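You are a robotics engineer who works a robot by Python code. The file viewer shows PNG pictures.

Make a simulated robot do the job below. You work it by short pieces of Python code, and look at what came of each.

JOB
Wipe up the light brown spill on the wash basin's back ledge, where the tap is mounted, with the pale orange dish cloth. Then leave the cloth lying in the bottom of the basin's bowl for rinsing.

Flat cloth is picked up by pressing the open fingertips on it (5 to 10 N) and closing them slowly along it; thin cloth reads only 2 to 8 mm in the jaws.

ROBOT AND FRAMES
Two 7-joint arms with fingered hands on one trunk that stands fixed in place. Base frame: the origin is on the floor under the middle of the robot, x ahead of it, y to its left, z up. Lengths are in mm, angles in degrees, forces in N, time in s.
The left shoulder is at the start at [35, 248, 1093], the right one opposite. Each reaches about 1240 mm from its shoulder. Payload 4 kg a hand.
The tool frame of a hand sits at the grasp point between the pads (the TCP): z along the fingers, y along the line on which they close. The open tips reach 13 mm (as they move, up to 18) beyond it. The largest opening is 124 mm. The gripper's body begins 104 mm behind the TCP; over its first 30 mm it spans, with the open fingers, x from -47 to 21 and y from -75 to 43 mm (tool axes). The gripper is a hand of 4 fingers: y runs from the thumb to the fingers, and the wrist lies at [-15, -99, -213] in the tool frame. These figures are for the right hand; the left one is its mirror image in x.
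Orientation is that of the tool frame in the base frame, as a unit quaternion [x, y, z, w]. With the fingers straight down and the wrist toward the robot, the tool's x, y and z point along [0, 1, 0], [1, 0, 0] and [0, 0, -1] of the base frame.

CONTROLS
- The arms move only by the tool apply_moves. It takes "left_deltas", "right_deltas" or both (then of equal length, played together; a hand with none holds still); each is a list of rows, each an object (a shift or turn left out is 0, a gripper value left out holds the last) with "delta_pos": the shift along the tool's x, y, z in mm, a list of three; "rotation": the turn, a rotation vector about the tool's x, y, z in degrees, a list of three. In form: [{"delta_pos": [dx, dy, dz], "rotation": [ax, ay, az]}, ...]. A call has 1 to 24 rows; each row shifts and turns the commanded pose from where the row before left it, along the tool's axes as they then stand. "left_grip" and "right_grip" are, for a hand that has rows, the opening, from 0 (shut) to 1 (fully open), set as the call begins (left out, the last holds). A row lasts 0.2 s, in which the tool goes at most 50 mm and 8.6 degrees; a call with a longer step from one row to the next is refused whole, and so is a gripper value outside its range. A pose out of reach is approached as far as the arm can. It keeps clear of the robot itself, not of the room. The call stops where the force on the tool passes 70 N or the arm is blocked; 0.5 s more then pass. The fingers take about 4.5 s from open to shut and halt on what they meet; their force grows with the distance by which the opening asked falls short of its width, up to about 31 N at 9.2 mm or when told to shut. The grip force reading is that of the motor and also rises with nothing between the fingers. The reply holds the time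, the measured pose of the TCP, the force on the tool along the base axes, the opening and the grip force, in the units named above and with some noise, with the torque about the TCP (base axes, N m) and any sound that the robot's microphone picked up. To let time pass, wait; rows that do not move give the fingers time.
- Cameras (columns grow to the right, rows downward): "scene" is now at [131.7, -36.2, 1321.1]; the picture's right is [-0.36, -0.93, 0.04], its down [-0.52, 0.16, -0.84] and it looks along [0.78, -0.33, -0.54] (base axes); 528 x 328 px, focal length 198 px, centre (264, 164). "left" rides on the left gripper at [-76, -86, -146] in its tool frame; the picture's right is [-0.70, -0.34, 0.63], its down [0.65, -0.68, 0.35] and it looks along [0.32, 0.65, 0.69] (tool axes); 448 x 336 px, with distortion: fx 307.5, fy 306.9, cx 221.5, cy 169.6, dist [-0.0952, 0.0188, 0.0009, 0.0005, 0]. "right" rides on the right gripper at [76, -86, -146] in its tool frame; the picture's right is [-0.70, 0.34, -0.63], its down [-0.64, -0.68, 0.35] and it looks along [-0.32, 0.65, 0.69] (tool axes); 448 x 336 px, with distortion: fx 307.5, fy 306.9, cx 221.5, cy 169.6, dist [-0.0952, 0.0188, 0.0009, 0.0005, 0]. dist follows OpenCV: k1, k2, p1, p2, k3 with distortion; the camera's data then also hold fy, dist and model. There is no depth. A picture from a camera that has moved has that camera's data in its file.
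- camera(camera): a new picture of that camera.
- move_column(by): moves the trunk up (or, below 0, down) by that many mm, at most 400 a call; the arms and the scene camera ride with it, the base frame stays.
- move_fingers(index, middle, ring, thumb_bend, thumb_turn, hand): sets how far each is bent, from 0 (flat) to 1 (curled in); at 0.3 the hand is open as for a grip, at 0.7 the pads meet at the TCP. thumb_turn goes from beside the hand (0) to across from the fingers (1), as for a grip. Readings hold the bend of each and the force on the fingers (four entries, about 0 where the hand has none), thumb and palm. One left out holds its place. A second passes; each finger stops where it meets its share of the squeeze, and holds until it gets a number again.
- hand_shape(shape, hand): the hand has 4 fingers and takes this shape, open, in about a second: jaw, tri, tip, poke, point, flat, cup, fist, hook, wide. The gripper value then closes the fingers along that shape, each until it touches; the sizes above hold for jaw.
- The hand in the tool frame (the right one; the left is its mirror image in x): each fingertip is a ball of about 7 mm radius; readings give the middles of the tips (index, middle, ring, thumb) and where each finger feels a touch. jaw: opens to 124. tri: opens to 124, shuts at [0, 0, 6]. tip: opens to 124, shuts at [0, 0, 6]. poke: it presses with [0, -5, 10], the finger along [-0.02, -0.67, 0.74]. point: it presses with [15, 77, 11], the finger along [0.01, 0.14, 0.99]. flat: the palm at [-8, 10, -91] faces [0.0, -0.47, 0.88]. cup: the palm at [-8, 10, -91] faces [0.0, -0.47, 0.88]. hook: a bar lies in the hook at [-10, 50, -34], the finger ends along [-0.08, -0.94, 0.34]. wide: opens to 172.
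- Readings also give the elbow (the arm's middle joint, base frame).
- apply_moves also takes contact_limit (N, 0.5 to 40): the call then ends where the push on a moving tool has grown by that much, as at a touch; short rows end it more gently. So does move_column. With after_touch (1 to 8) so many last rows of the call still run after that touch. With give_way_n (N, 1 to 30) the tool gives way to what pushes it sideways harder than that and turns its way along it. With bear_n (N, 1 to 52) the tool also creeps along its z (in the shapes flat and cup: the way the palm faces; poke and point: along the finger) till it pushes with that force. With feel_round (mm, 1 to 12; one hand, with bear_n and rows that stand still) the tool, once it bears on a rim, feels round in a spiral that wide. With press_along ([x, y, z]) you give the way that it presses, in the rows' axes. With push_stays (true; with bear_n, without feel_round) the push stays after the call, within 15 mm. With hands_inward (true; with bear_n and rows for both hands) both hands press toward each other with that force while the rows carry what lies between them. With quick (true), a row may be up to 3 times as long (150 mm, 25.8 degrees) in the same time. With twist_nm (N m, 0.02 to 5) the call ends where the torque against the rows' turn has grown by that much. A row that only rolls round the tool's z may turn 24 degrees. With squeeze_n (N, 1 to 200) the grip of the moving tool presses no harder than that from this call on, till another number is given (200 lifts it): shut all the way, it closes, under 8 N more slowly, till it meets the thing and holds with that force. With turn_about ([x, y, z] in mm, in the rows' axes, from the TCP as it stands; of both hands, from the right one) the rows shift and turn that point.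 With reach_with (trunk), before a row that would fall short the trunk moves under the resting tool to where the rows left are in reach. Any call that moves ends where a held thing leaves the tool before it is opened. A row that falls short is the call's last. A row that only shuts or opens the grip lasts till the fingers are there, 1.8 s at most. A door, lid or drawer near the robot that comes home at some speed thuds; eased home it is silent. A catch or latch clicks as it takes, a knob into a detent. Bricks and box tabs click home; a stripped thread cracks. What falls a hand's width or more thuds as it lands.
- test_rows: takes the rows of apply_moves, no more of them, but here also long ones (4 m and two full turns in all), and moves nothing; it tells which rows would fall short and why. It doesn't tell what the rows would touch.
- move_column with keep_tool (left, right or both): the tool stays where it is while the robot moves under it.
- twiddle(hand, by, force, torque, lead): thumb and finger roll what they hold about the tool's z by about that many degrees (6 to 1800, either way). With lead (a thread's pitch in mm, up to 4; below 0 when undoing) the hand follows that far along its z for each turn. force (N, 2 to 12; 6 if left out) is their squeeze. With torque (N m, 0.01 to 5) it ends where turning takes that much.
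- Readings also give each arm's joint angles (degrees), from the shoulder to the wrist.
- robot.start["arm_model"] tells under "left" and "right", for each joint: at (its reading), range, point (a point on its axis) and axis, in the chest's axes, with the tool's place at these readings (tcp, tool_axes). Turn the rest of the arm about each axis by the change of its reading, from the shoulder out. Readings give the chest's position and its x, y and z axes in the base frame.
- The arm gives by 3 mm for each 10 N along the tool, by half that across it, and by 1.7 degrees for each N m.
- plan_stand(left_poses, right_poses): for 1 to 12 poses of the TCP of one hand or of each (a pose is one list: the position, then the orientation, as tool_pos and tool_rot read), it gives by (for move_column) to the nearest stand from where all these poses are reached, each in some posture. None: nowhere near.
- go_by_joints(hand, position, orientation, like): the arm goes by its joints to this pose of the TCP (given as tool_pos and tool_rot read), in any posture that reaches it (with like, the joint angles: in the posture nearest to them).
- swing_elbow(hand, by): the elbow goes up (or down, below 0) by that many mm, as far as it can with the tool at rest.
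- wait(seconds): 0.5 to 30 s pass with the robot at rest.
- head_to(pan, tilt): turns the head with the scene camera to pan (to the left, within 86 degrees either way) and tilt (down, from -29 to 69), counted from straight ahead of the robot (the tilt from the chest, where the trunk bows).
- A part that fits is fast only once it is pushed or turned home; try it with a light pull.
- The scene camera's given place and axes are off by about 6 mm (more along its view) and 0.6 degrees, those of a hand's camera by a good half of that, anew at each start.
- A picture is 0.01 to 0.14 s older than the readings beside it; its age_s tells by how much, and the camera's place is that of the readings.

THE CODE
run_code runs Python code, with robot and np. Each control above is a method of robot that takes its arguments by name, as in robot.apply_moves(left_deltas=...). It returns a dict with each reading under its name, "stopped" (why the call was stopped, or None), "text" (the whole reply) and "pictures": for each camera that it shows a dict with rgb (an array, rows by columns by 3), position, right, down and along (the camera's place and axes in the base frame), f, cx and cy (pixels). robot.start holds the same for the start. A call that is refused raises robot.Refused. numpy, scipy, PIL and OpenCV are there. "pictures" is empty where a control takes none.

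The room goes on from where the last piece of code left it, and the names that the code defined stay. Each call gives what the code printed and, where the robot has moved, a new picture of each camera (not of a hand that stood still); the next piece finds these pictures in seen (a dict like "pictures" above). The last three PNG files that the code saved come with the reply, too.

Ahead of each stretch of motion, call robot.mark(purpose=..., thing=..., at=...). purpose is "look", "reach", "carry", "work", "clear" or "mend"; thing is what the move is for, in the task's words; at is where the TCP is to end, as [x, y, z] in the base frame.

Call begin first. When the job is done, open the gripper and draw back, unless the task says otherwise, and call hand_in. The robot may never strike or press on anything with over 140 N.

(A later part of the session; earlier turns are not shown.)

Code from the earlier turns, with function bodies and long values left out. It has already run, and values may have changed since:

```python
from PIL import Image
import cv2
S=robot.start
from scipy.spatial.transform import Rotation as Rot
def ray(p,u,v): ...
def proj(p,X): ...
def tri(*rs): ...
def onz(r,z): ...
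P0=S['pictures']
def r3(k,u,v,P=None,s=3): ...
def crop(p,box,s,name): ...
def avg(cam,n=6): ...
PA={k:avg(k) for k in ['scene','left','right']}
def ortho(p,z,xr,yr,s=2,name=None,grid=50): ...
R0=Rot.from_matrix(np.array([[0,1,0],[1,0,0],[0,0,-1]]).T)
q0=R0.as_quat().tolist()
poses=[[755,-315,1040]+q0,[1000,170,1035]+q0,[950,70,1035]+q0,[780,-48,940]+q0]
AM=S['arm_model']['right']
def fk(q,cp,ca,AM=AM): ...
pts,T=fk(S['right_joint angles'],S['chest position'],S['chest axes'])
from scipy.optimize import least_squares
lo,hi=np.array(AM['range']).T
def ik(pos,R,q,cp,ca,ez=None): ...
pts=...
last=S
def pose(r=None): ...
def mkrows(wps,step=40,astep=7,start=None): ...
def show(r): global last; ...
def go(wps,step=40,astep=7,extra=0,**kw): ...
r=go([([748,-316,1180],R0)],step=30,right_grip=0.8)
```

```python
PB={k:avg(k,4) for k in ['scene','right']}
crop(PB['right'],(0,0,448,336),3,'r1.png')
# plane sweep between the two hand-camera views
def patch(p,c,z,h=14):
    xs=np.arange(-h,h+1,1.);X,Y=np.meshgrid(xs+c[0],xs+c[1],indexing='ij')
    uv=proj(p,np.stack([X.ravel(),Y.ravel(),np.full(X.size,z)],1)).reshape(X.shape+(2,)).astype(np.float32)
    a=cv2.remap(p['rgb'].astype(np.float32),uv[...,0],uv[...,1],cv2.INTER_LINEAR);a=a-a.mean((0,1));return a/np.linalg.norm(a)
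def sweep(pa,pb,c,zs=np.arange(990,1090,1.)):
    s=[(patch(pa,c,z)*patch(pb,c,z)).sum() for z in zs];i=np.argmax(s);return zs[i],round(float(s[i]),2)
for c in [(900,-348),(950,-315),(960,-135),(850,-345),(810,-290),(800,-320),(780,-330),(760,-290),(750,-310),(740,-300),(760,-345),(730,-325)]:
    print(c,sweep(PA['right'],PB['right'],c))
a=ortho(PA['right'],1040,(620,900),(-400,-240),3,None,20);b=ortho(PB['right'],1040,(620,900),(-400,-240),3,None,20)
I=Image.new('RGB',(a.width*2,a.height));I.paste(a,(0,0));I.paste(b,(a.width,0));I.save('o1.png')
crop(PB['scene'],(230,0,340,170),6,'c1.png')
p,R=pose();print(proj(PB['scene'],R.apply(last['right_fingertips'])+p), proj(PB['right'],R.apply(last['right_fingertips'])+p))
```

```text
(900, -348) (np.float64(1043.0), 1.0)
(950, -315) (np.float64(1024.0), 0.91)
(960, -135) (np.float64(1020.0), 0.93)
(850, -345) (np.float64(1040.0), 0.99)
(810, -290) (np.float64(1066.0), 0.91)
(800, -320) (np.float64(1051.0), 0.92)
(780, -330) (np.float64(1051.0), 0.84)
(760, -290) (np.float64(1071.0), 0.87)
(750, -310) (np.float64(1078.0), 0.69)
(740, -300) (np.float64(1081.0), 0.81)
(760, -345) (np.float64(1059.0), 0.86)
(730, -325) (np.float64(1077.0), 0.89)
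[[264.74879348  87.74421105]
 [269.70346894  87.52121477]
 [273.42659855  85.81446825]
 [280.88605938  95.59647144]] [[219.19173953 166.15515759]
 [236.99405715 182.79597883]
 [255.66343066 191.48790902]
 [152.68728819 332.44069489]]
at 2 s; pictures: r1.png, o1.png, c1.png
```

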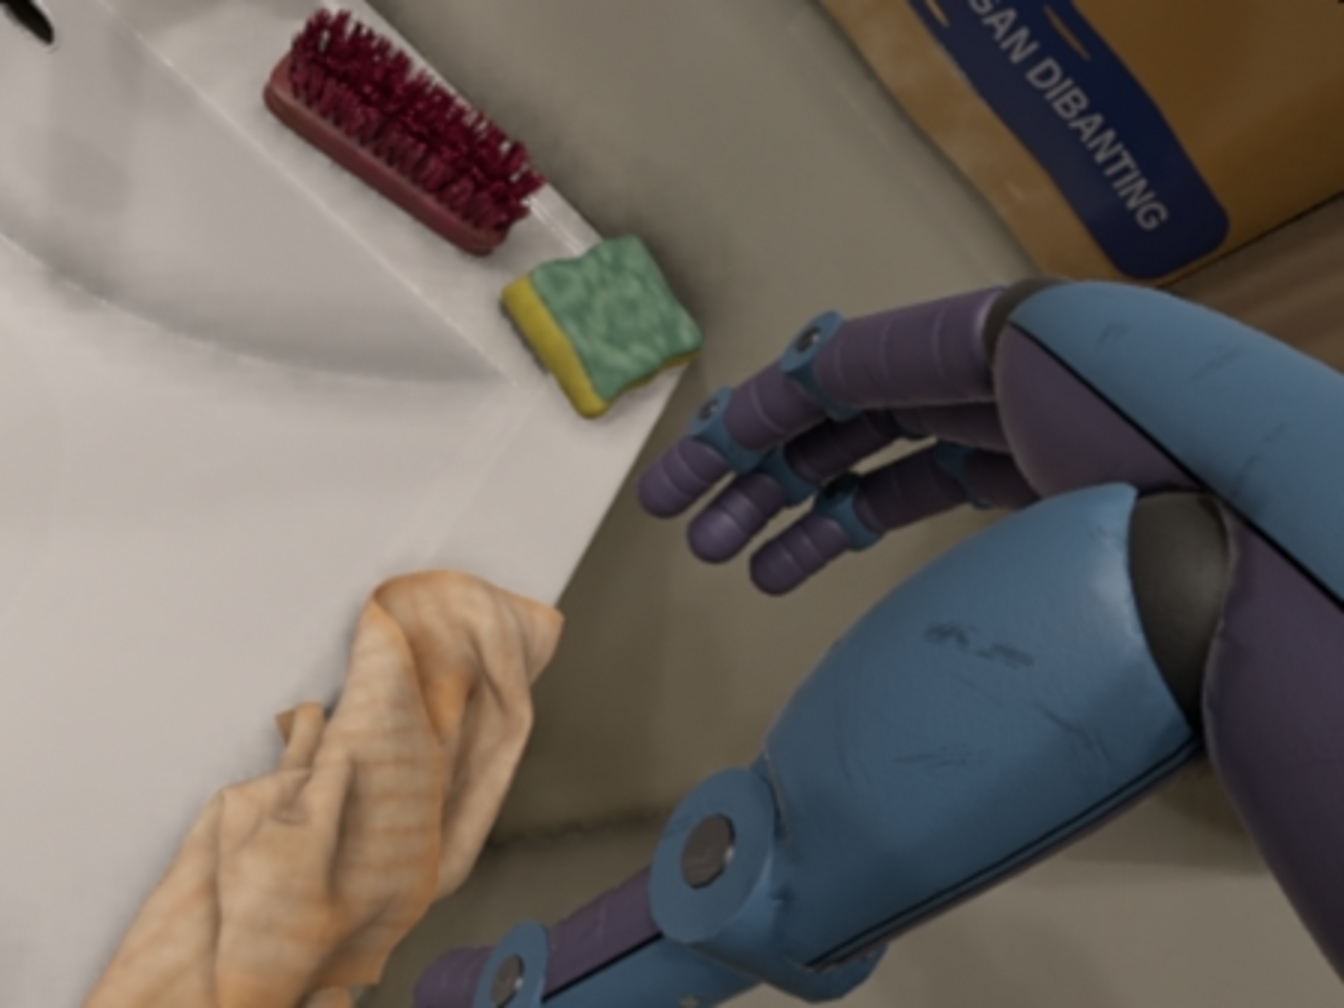

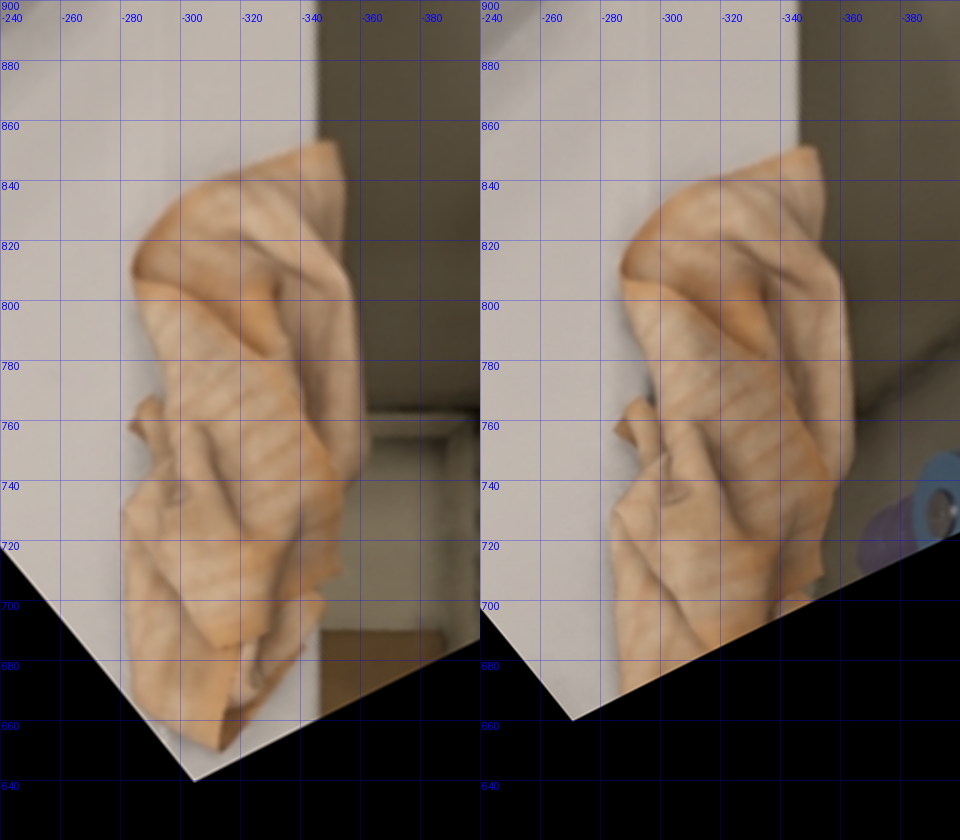

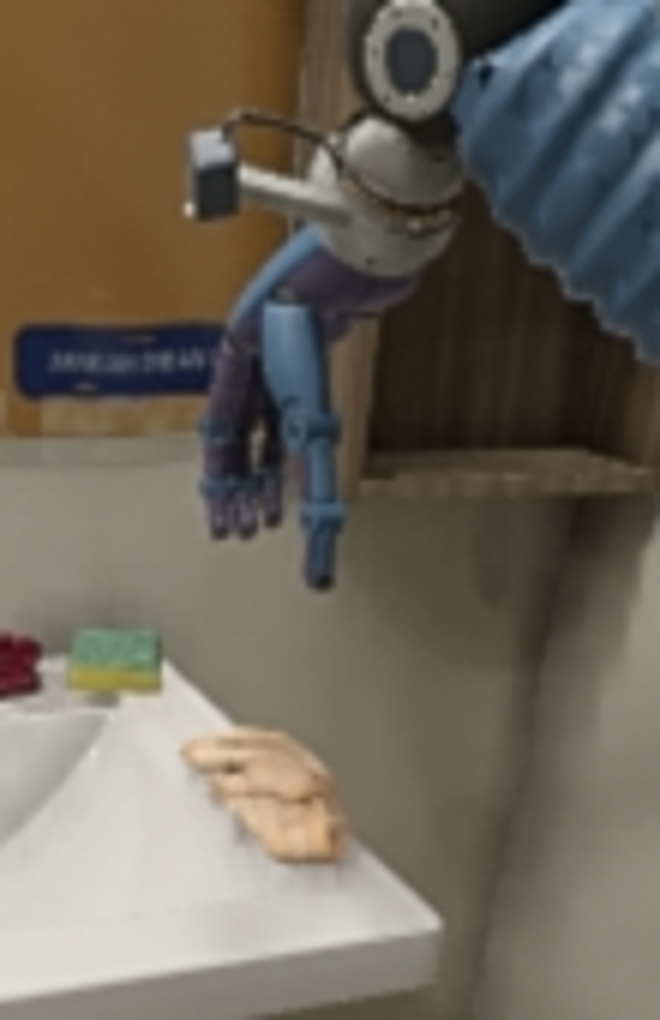

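```python
robot.mark(purpose='reach',thing='pale orange dish cloth',at=[750,-313,1042])
r=robot.apply_moves(right_deltas=mkrows([([750,-313,1095],R0,30),([750,-313,1078],R0,20)]));last=r
print(r['stopped'],r['right_tool_pos'],r['right_elbow'],r['right_force'])
if r['stopped'] is None and r['right_elbow'][1]>-660:
    r=go([([750,-313,1054],R0,5),([750,-313,1032],R0,2)],contact_limit=6)
```

```text
None [751.4, -311.6, 1080.4] [363.7, -652.6, 1088.3] [0.3, -0.6, 0.2]
stopped stopped in row 14 (right hand): the force on the tool changed by as much as was asked; the commanded pose now lies on the row's line, as far along as the tool got
  clock 6.8
  right_tool_pos [747.9, -314.6, 1042.3]
  right_tool_rot [0.708, 0.706, -0.005, -0.004]
  right_force [0.4, 0.4, 3.6]
  right_moment [-0.02, 0.16, -0.01]
  right_grip_width 99.3
  right_finger_force 0.0
  right_shape jaw
  right_bend [0.38, 0.38, 0.38, 0.38, 0.99]
  right_finger forces [0.0, 0.0, 0.1, 0.0, 0.1, 0.1]
  right_fingertips [[8.5, 56.1, 5.2], [-10.1, 55.8, 5.0], [-24.8, 57.6, 0.1], [0.3, -58.1, 4.6]]
  right_joint angles [90.1, 55.4, -62.0, 108.3, 65.3, -88.8, 47.2]
  right_elbow [355.3, -657.6, 1072.0]
  chest position [-7.1, -0.5, 1097.5]
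  chest axes [[0.993, 0.0001, -0.1183], [0.0, 1.0, 0.0007], [0.1183, -0.0007, 0.993]]
at 7 s; pictures: scene, right
```

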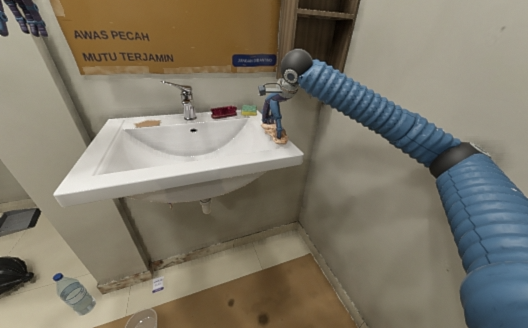

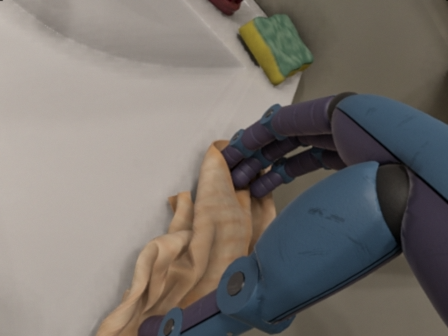

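```python
Z={'delta_pos':[0,0,0]}
r=robot.apply_moves(right_deltas=[Z]*3,bear_n=7);print(r['right_tool_pos'],r['right_force'])
r=robot.apply_moves(right_deltas=[Z]*18,bear_n=7,right_grip=0);show(r)
crop(r['pictures']['right'],(0,0,448,336),3,'r1.png')
crop(r['pictures']['scene'],(230,60,340,170),7,'c1.png')
```

```text
[747.5, -314.8, 1041.4] [0.4, 0.5, 5.1]
stopped None
  clock 15.2
  right_tool_pos [747.4, -313.8, 1047.5]
  right_tool_rot [0.707, 0.708, -0.004, -0.003]
  right_force [-1.0, 0.0, 6.9]
  right_mean force [-1.27, 0.33, 7.61]
  right_moment [0.03, 0.15, -0.02]
  right_grip_width 13.1
  right_finger_force 31.1
  right_shape jaw
  right_bend [0.72, 0.72, 0.71, 0.57, 1.0]
  right_finger forces [0.0, 0.0, 0.0, 0.0, 0.1, 0.0]
  right_fingertips [[7.0, -4.1, 2.2], [-10.6, -1.2, 4.1], [-24.9, 1.3, 0.3], [-1.3, -25.3, 8.1]]
  right_joint angles [90.2, 55.3, -61.8, 108.2, 65.4, -89.0, 47.2]
  right_elbow [357.1, -654.8, 1074.2]
  chest position [-6.7, -0.4, 1097.8]
  chest axes [[0.993, 0.0001, -0.1179], [0.0, 1.0, 0.0005], [0.1179, -0.0005, 0.993]]
Traceback (most recent call last):
  File "code9", line 5, in <module>
    crop(r['pictures']['right'],(0,0,448,336),3,'r1.png')
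         ~~~~~~~~~~~~~^^^^^^^^^
KeyError: 'right'
at 15 s; pictures: scene, right
```

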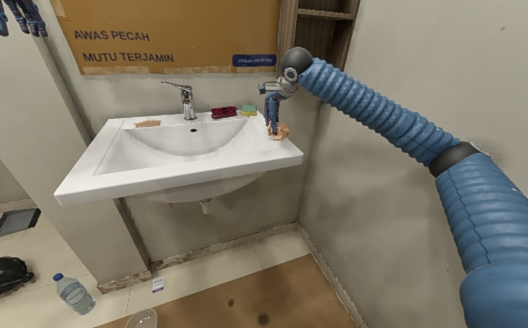

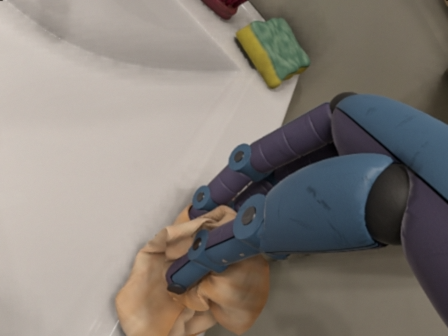

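```python
robot.mark(purpose='carry',thing='pale orange dish cloth',at=[747,-314,1217])
r=robot.move_column(by=170);show(r);print(r['left_tool_pos'])
PC={k:avg(k,4) for k in ['scene','right','left']}
crop(PC['right'],(0,0,448,336),3,'r1.png');crop(PC['left'],(0,0,448,336),3,'l1.png')
crop(PC['scene'],(60,60,340,260),5,'c1.png')
```

```text
stopped None
  clock 18.1
  right_tool_pos [749.0, -314.0, 1212.5]
  right_tool_rot [0.708, 0.706, -0.003, 0.0]
  right_force [-0.3, 0.0, -0.5]
  right_moment [0.03, -0.04, -0.03]
  right_grip_width 12.7
  right_finger_force 31.3
  right_shape jaw
  right_bend [0.72, 0.72, 0.71, 0.57, 1.0]
  right_finger forces [0.0, 0.0, 0.0, 0.0, 0.0, 0.0]
  right_fingertips [[7.8, -5.0, 4.2], [-9.8, -1.3, 3.6], [-24.9, 1.3, 0.3], [-2.1, -24.0, 8.7]]
  right_joint angles [69.5, 47.0, -42.3, 105.4, 55.4, -97.9, 39.9]
  right_elbow [368.9, -609.1, 1162.5]
  chest position [-30.1, -0.8, 1269.3]
  chest axes [[1.0, -0.0001, -0.0066], [0.0001, 1.0, 0.0007], [0.0066, -0.0007, 1.0]]
[828.4, 275.5, 1478.4]
at 18 s; pictures: scene, right, left, r1.png, l1.png, c1.png
```

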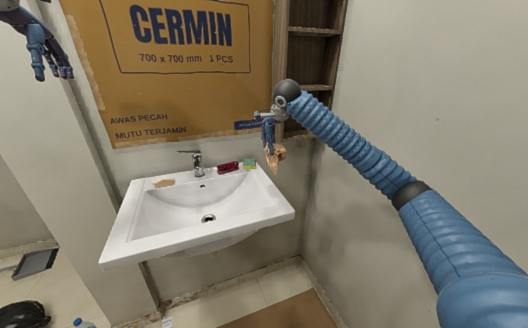

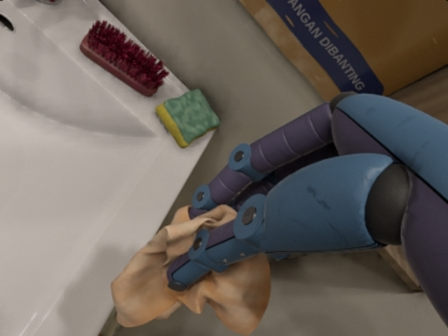

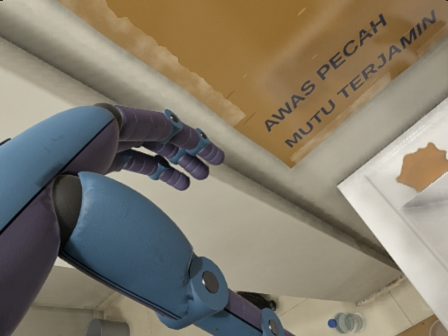

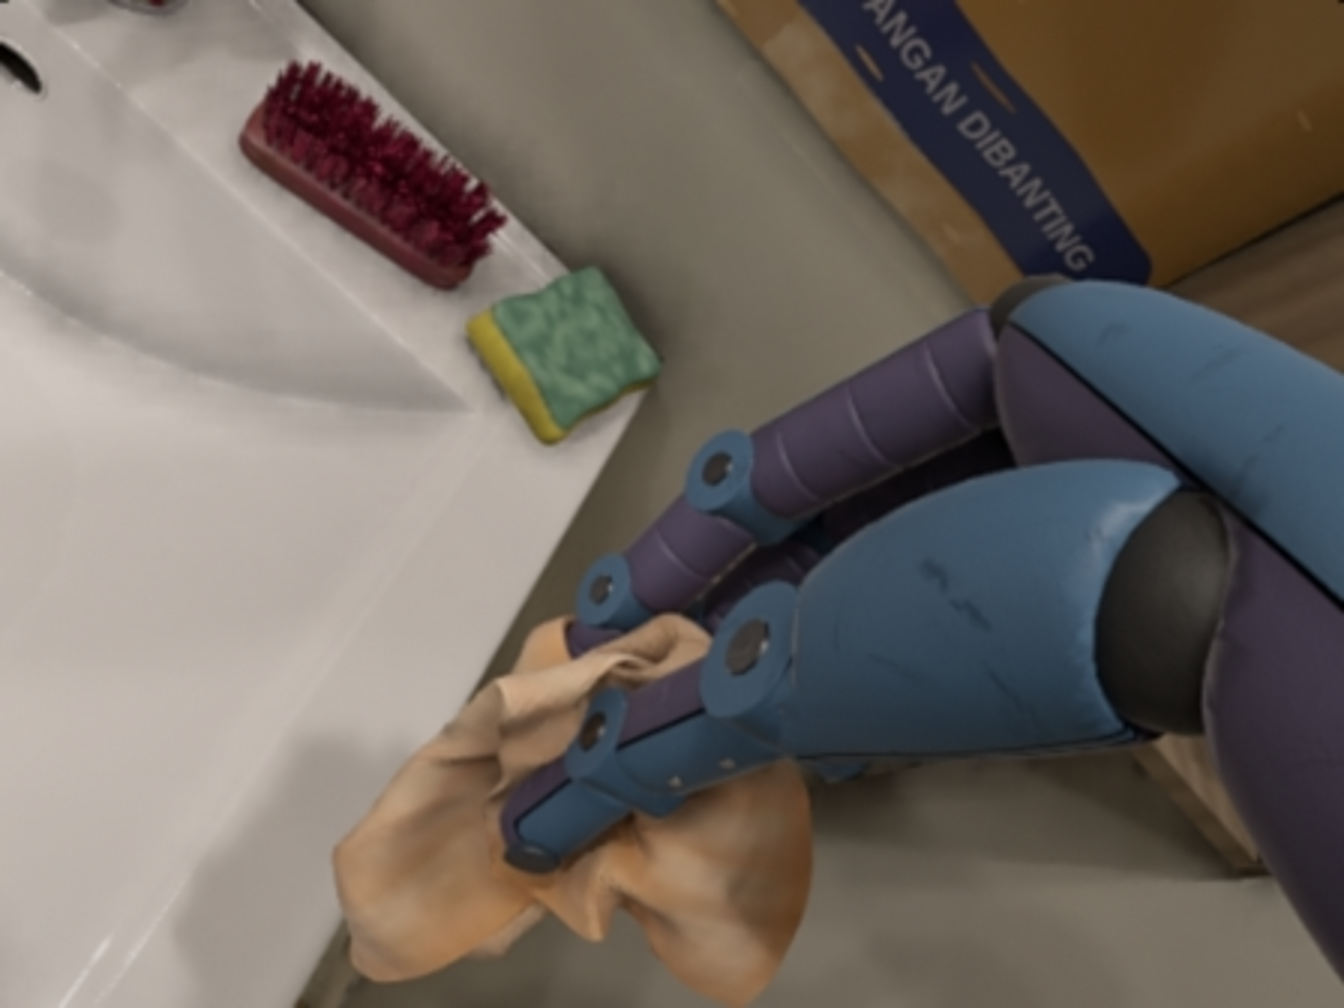

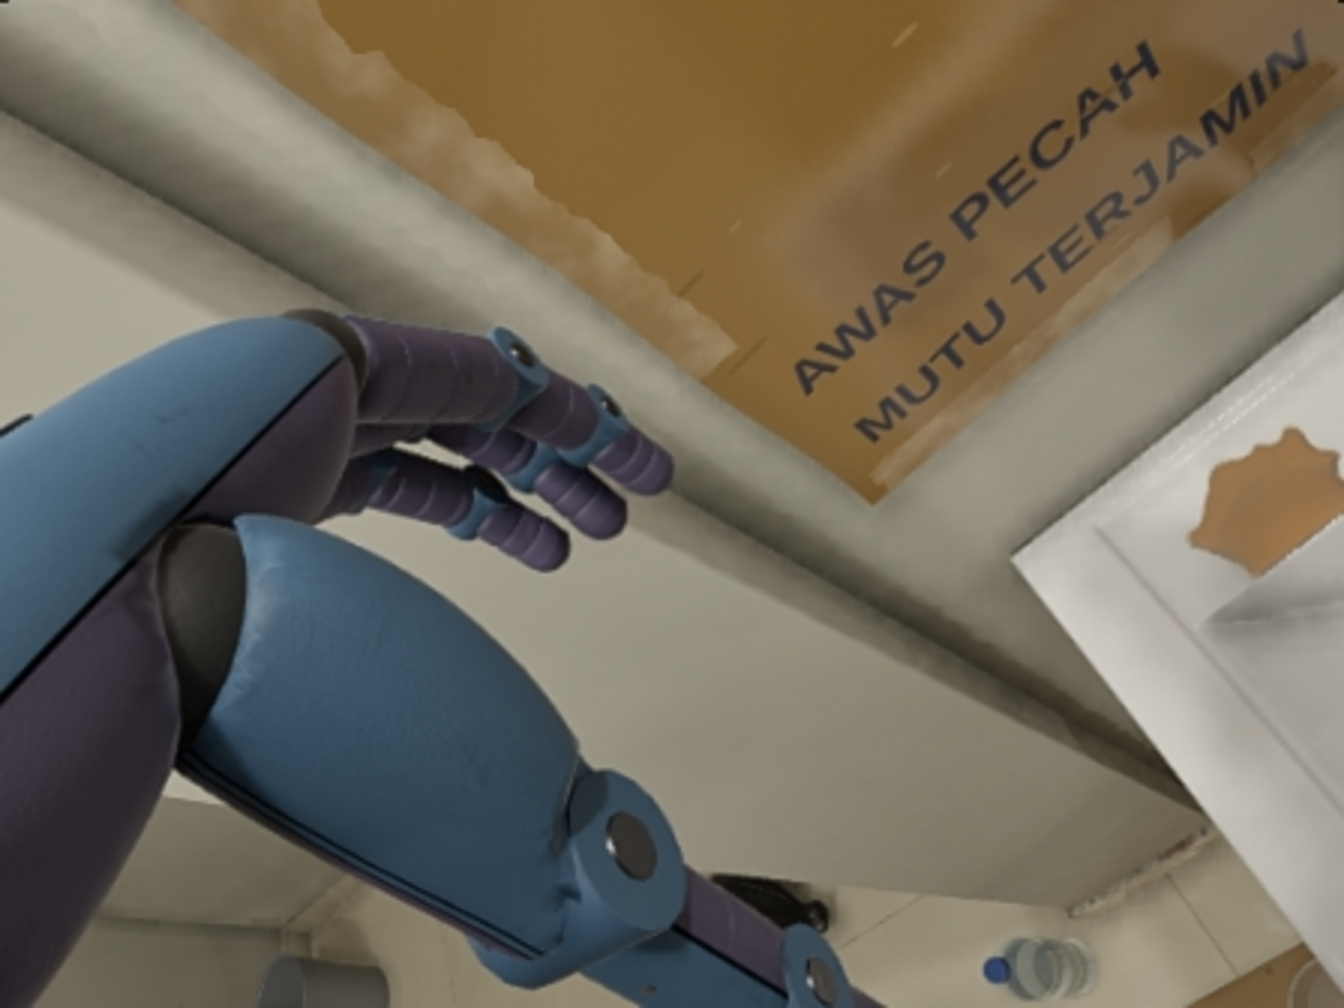

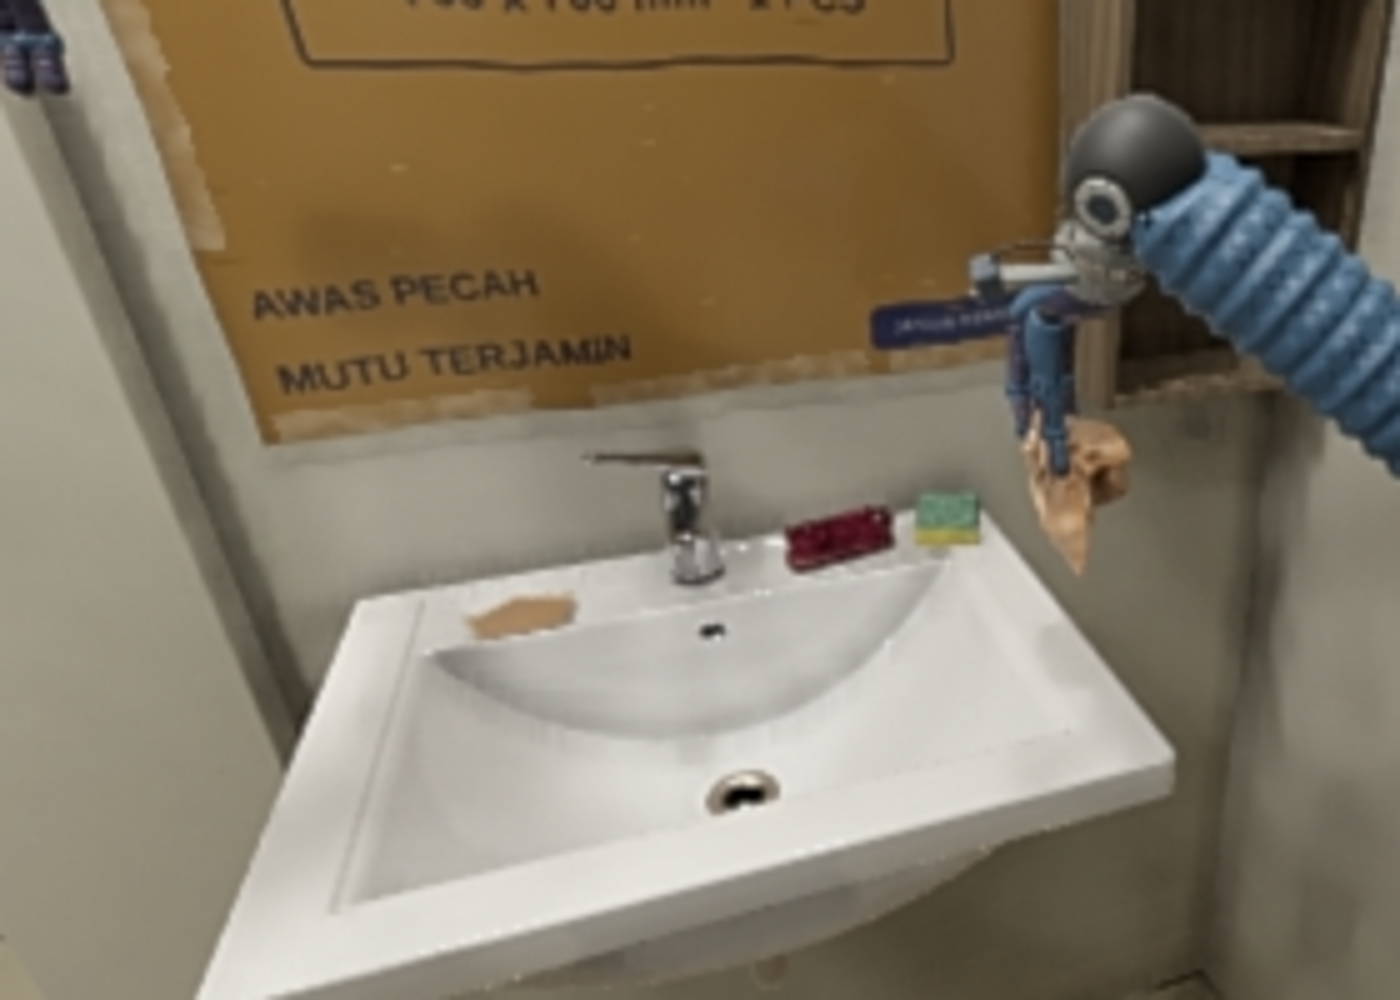

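```python
def rc(p,box,s,u,v): return ray(p,box[0]+(u+.5)/s-.5,box[1]+(v+.5)/s-.5)
A=lambda u,v:rc(P0['scene'],(40,60),6,u,v)
C=lambda u,v:rc(PC['scene'],(60,60),5,u,v)
print(PC['scene']['position'])
print('lever tip',tri(A(730,130),C(583,458)))
print('lever top',tri(A(885,160),C(688,457)))
print('spout',tri(A(878,250),C(685,530)))
print('base',tri(A(902,350),C(698,575)))
print('overflow',tri(A(919,421),C(711,631)))
print('corner BL',tri(A(412,355),C(358,602)))
print('corner FR',tri(A(1582,563),C(1175,755)))
print('bowl FL',tri(A(315,695),C(330,913)))
print('bowl bottom back',tri(A(900,578),C(690,738)))
print('drain',[onz(C(743,795),z) for z in (880,890,900)])
print('cloth tip',tri(C(1080,575),r3('right',370,975,PC)),tri(C(1130,450),r3('right',760,1000,PC)))
for nm,a,b in [('spill left',(1112,424),(1187,540)),('spill top',(1242,279),(1293,427)),('spill FL',(1193,465),(1255,577)),('corner',(902,461),(1012,558))]:
    print(nm,tri(r3('left',*a),r3('left',*b,PC)))
def ori(yaw=0,pitch=0,roll=0):
    # pitch>0: fingers point forward; roll>0: wrist leans to +y
    return Rot.from_euler('z',yaw,degrees=True)*Rot.from_euler('x',-roll,degrees=True)*Rot.from_euler('y',-pitch,degrees=True)*R0
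def segd(P,a,b):
    t=np.clip((P-a)@(b-a)/((b-a)@(b-a)),0,1);return np.linalg.norm(P-a-t*(b-a))
for o in [(0,0,0),(0,10,0),(0,15,0),(10,15,0),(0,20,0)]:
  for p in [(1015,175,1040),(1015,75,1040),(965,75,1040)]:
    R=ori(*o)
    q,pts,e=ik(np.array(p),R,last['right_joint angles'],last['chest position'],last['chest axes'])
    t=robot.test_rows(right_deltas=mkrows([([780,110,1160],R),([960,130,1140],R),(p,R)],step=1000,astep=90))
    print(o,p,q.round(),pts[3].round(),pts[5].round(),round(e),t['text'].split('\n')[0][:150])
```

```text
[  81.3    -36.425 1506.5  ]
lever tip (array([ 941.7,   26.4, 1177.8]), [1.3, 1.3])
lever top (array([ 978.3,  -57.3, 1151.4]), [0.1, 0.1])
spout (array([ 896.5,  -43.4, 1117.4]), [0.1, 0.1])
base (array([ 984.1,  -49. , 1025.2]), [0.0, 0.0])
overflow (array([920. , -51.4, 998.3]), [0.1, 0.1])
corner BL (array([1037.8,  248.1, 1029.4]), [0.7, 0.7])
corner FR (array([ 576.8, -351.6, 1026.7]), [0.2, 0.2])
bowl FL (array([ 635.4,  196.8, 1025.1]), [0.1, 0.1])
bowl bottom back (array([919.7, -18.9, 882.7]), [3.0, 3.0])
drain [array([821.9, -53.9, 880. ]), array([810. , -53.6, 890. ]), array([798.2, -53.4, 900. ])]
cloth tip (array([ 703.7, -330.6, 1116.3]), [0.8, 0.8]) (array([ 721.2, -376.2, 1208.4]), [2.0, 2.0])
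spill left (array([ 987.4,  160.2, 1017.4]), [1.0, 1.0])
spill top (array([1006. ,   66.4, 1012.1]), [1.5, 1.5])
spill FL (array([ 943.3,  147.2, 1017.2]), [1.6, 1.6])
corner (array([1050.4,  253.1, 1023.1]), [1.5, 1.5])
(0, 0, 0) (1015, 175, 1040) [ 83. -14. -60.  25.  36. -66.  39.] [ 506.  -91. 1224.] [ 916.  160. 1253.] 0 every row is in reach
(0, 0, 0) (1015, 75, 1040) [ 78.  -1. -60.  44.  36. -72.  40.] [ 523. -208. 1179.] [ 916.   60. 1253.] 0 every row is in reach
(0, 0, 0) (965, 75, 1040) [ 75.   4. -60.  58.  35. -79.  45.] [ 518. -255. 1148.] [ 866.   60. 1253.] 0 every row is in reach
(0, 10, 0) (1015, 175, 1040) [ 78.  -7. -64.  42.  27. -65.  49.] [ 515. -148. 1178.] [ 880.  160. 1233.] 0 every row is in reach
(0, 10, 0) (1015, 75, 1040) [ 75.   3. -61.  54.  28. -68.  47.] [ 518. -246. 1148.] [ 880.   60. 1233.] 0 every row is in reach
(0, 10, 0) (965, 75, 1040) [ 72.   7. -61.  67.  26. -75.  51.] [ 510. -282. 1123.] [ 830.   60. 1233.] 0 every row is in reach
(0, 15, 0) (1015, 175, 1040) [ 77.  -5. -65.  47.  22. -64.  53.] [ 515. -166. 1162.] [ 864.  160. 1220.] 0 every row is in reach
(0, 15, 0) (1015, 75, 1040) [ 73.   5. -62.  59.  23. -66.  50.] [ 514. -259. 1134.] [ 864.   60. 1220.] 0 every row is in reach
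(0, 15, 0) (965, 75, 1040) [ 71.   8. -62.  70.  21. -73.  54.] [ 506. -293. 1111.] [ 814.   60. 1220.] 0 every row is in reach
(10, 15, 0) (1015, 175, 1040) [ 75.  -3. -62.  49.  27. -59.  42.] [ 515. -185. 1152.] [ 869.  134. 1220.] 0 every row is in reach
(10, 15, 0) (1015, 75, 1040) [ 72.   6. -60.  60.  29. -61.  39.] [ 512. -275. 1126.] [ 869.   34. 1220.] 0 every row is in reach
(10, 15, 0) (965, 75, 1040) [ 70.  10. -60.  71.  27. -67.  43.] [ 502. -308. 1103.] [ 819.   34. 1220.] 0 every row is in reach
(0, 20, 0) (1015, 175, 1040) [ 75.  -4. -65.  51.  16. -63.  57.] [ 513. -180. 1148.] [ 849.  160. 1206.] 0 every row is in reach
(0, 20, 0) (1015, 75, 1040) [ 72.   6. -62.  62.  17. -65.  54.] [ 510. -271. 1120.] [ 849.   60. 1206.] 0 every row is in reach
(0, 20, 0) (965, 75, 1040) [ 69.  10. -62.  73.  16. -71.  56.] [ 501. -302. 1099.] [ 799.   60. 1206.] 0 every row is in reach
at 18 s; pictures: scene
```

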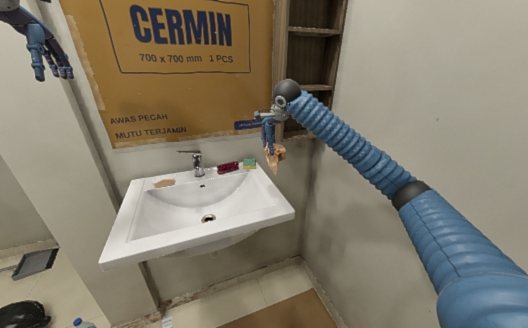

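```python
robot.mark(purpose='carry',thing='pale orange dish cloth',at=[1000,110,1140])
r=go([([752,-295,1211],ori(0,0.5,0.5),20),([770,-60,1195],ori(0,5,6),40),([790,30,1185],ori(0,7,8),32),([825,85,1175],ori(0,8,10),22)])
PD={k:avg(k,3) for k in ['scene','right']}
crop(PD['right'],(0,0,448,336),3,'r1.png')
crop(PD['scene'],(60,60,340,260),5,'c1.png')
print(proj(PD['right'],[[942,26,1178],[948,33,1177]])*3)
```

```text
stopped None
  clock 22.2
  right_tool_pos [823.6, 85.1, 1177.5]
  right_tool_rot [0.699, 0.707, -0.011, 0.112]
  right_force [0.0, -0.1, -0.2]
  right_moment [0.01, -0.02, 0.04]
  right_grip_width 12.6
  right_finger_force 30.9
  right_shape jaw
  right_bend [0.72, 0.72, 0.71, 0.57, 1.0]
  right_finger forces [0.0, 0.0, 0.0, 0.0, 0.1, 0.1]
  right_fingertips [[7.8, -2.5, 3.9], [-9.8, -1.3, 3.6], [-24.9, 1.3, 0.3], [-2.1, -24.0, 8.7]]
  right_joint angles [81.7, 11.1, -66.4, 87.0, 33.5, -99.0, 55.4]
  right_elbow [524.7, -314.5, 1206.3]
  chest position [-29.5, 1.2, 1270.1]
  chest axes [[1.0, 0.0001, -0.0064], [-0.0001, 1.0, -0.0012], [0.0064, 0.0012, 1.0]]
[[835.39540526 536.99187332]
 [823.89529611 510.51581904]]
at 22 s; pictures: scene, right, r1.png, c1.png
```

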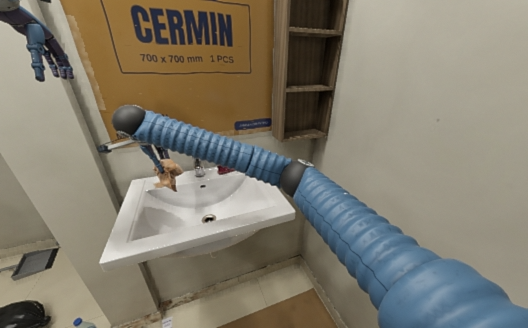

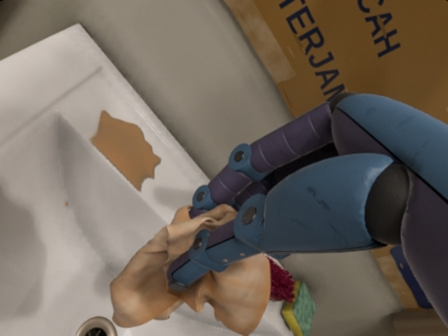

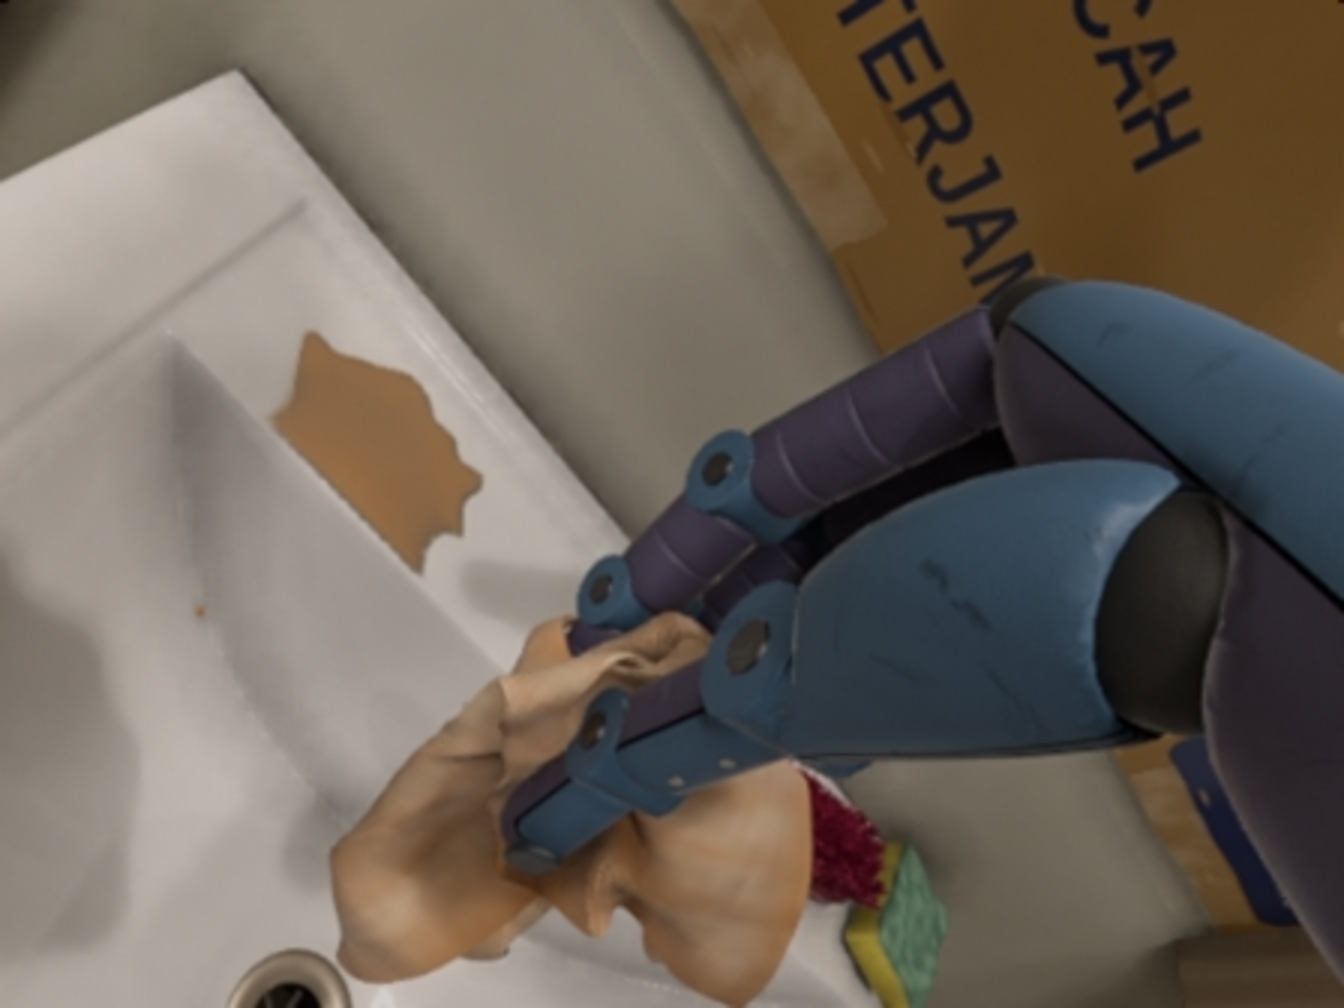

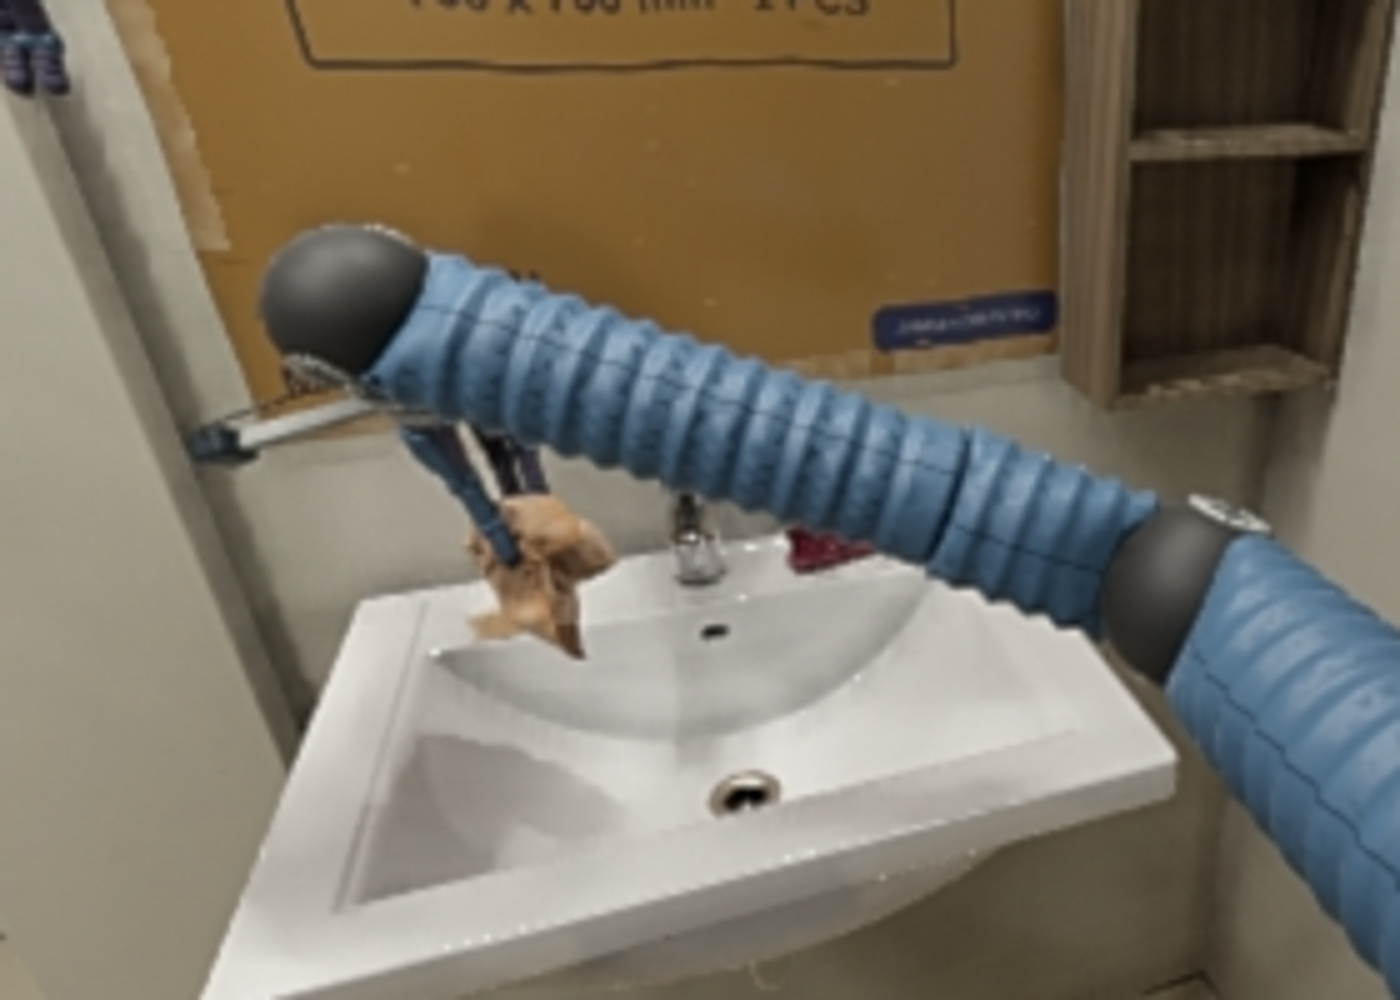

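```python
for nm,a,b in [('spill left',(1112,424),(309,331)),('spill top',(1242,279),(483,483)),('spill FL',(1193,465),(274,421)),('spill FR',(1337,353),(421,573)),('corner',(902,461),(237,70)),('drop',(1330,507),(200,611))]:
    print(nm,tri(r3('left',*a),r3('right',*b,PD)))
print('drain',tri(C(743,795),r3('right',290,1008,PD)))
robot.mark(purpose='carry',thing='pale orange dish cloth',at=[1000,88,1065])
r=go([([850,118,1171],ori(0,8,10),22),([900,138,1163],ori(0,8,11),28),([970,135,1148],ori(0,8,12),26),([1000,125,1128],ori(0,8,13),19),([1000,90,1068],ori(0,8,14),10)])
def look(n=3):
    P={k:avg(k,n) for k in ['scene','right','left']}
    crop(P['right'],(0,0,448,336),3,'r1.png')
    crop(P['scene'],(100,110,260,230),8,'c1.png')
    crop(P['left'],(320,90,448,270),6,'l1.png')
    return P
PE=look()
```

```text
spill left (array([ 980.8,  164.8, 1028.7]), [2.6, 2.6])
spill top (array([ 998.3,   72.9, 1026.3]), [0.8, 0.8])
spill FL (array([ 938.2,  151.7, 1028.8]), [1.6, 1.6])
spill FR (array([ 937.7,   75.1, 1028.5]), [1.0, 1.0])
corner (array([1039.9,  255.8, 1035.8]), [3.0, 3.0])
drop (array([916.9, 109.6, 937.7]), [1.8, 1.8])
drain (array([835.5, -52.4, 866.2]), [2.6, 2.6])
stopped None
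  clock 26.2
  right_tool_pos [1000.3, 90.5, 1066.5]
  right_tool_rot [0.695, 0.706, -0.037, 0.132]
  right_force [-0.2, 0.7, -0.8]
  right_moment [0.01, 0.03, -0.01]
  right_grip_width 12.6
  right_finger_force 30.6
  right_shape jaw
  right_bend [0.72, 0.72, 0.71, 0.57, 1.0]
  right_finger forces [0.0, 0.1, 0.1, 0.1, 0.0, 0.0]
  right_fingertips [[7.8, -2.5, 3.9], [-9.8, -1.3, 3.6], [-24.9, 1.3, 0.3], [-2.1, -24.0, 8.7]]
  right_joint angles [87.4, 0.6, -84.1, 49.8, 41.6, -72.2, 49.2]
  right_elbow [531.5, -215.5, 1248.7]
  chest position [-30.3, 2.4, 1270.0]
  chest axes [[1.0, 0.0, -0.0069], [0.0, 1.0, -0.0017], [0.0069, 0.0017, 1.0]]
at 26 s; pictures: scene, right, r1.png, c1.png, l1.png
```

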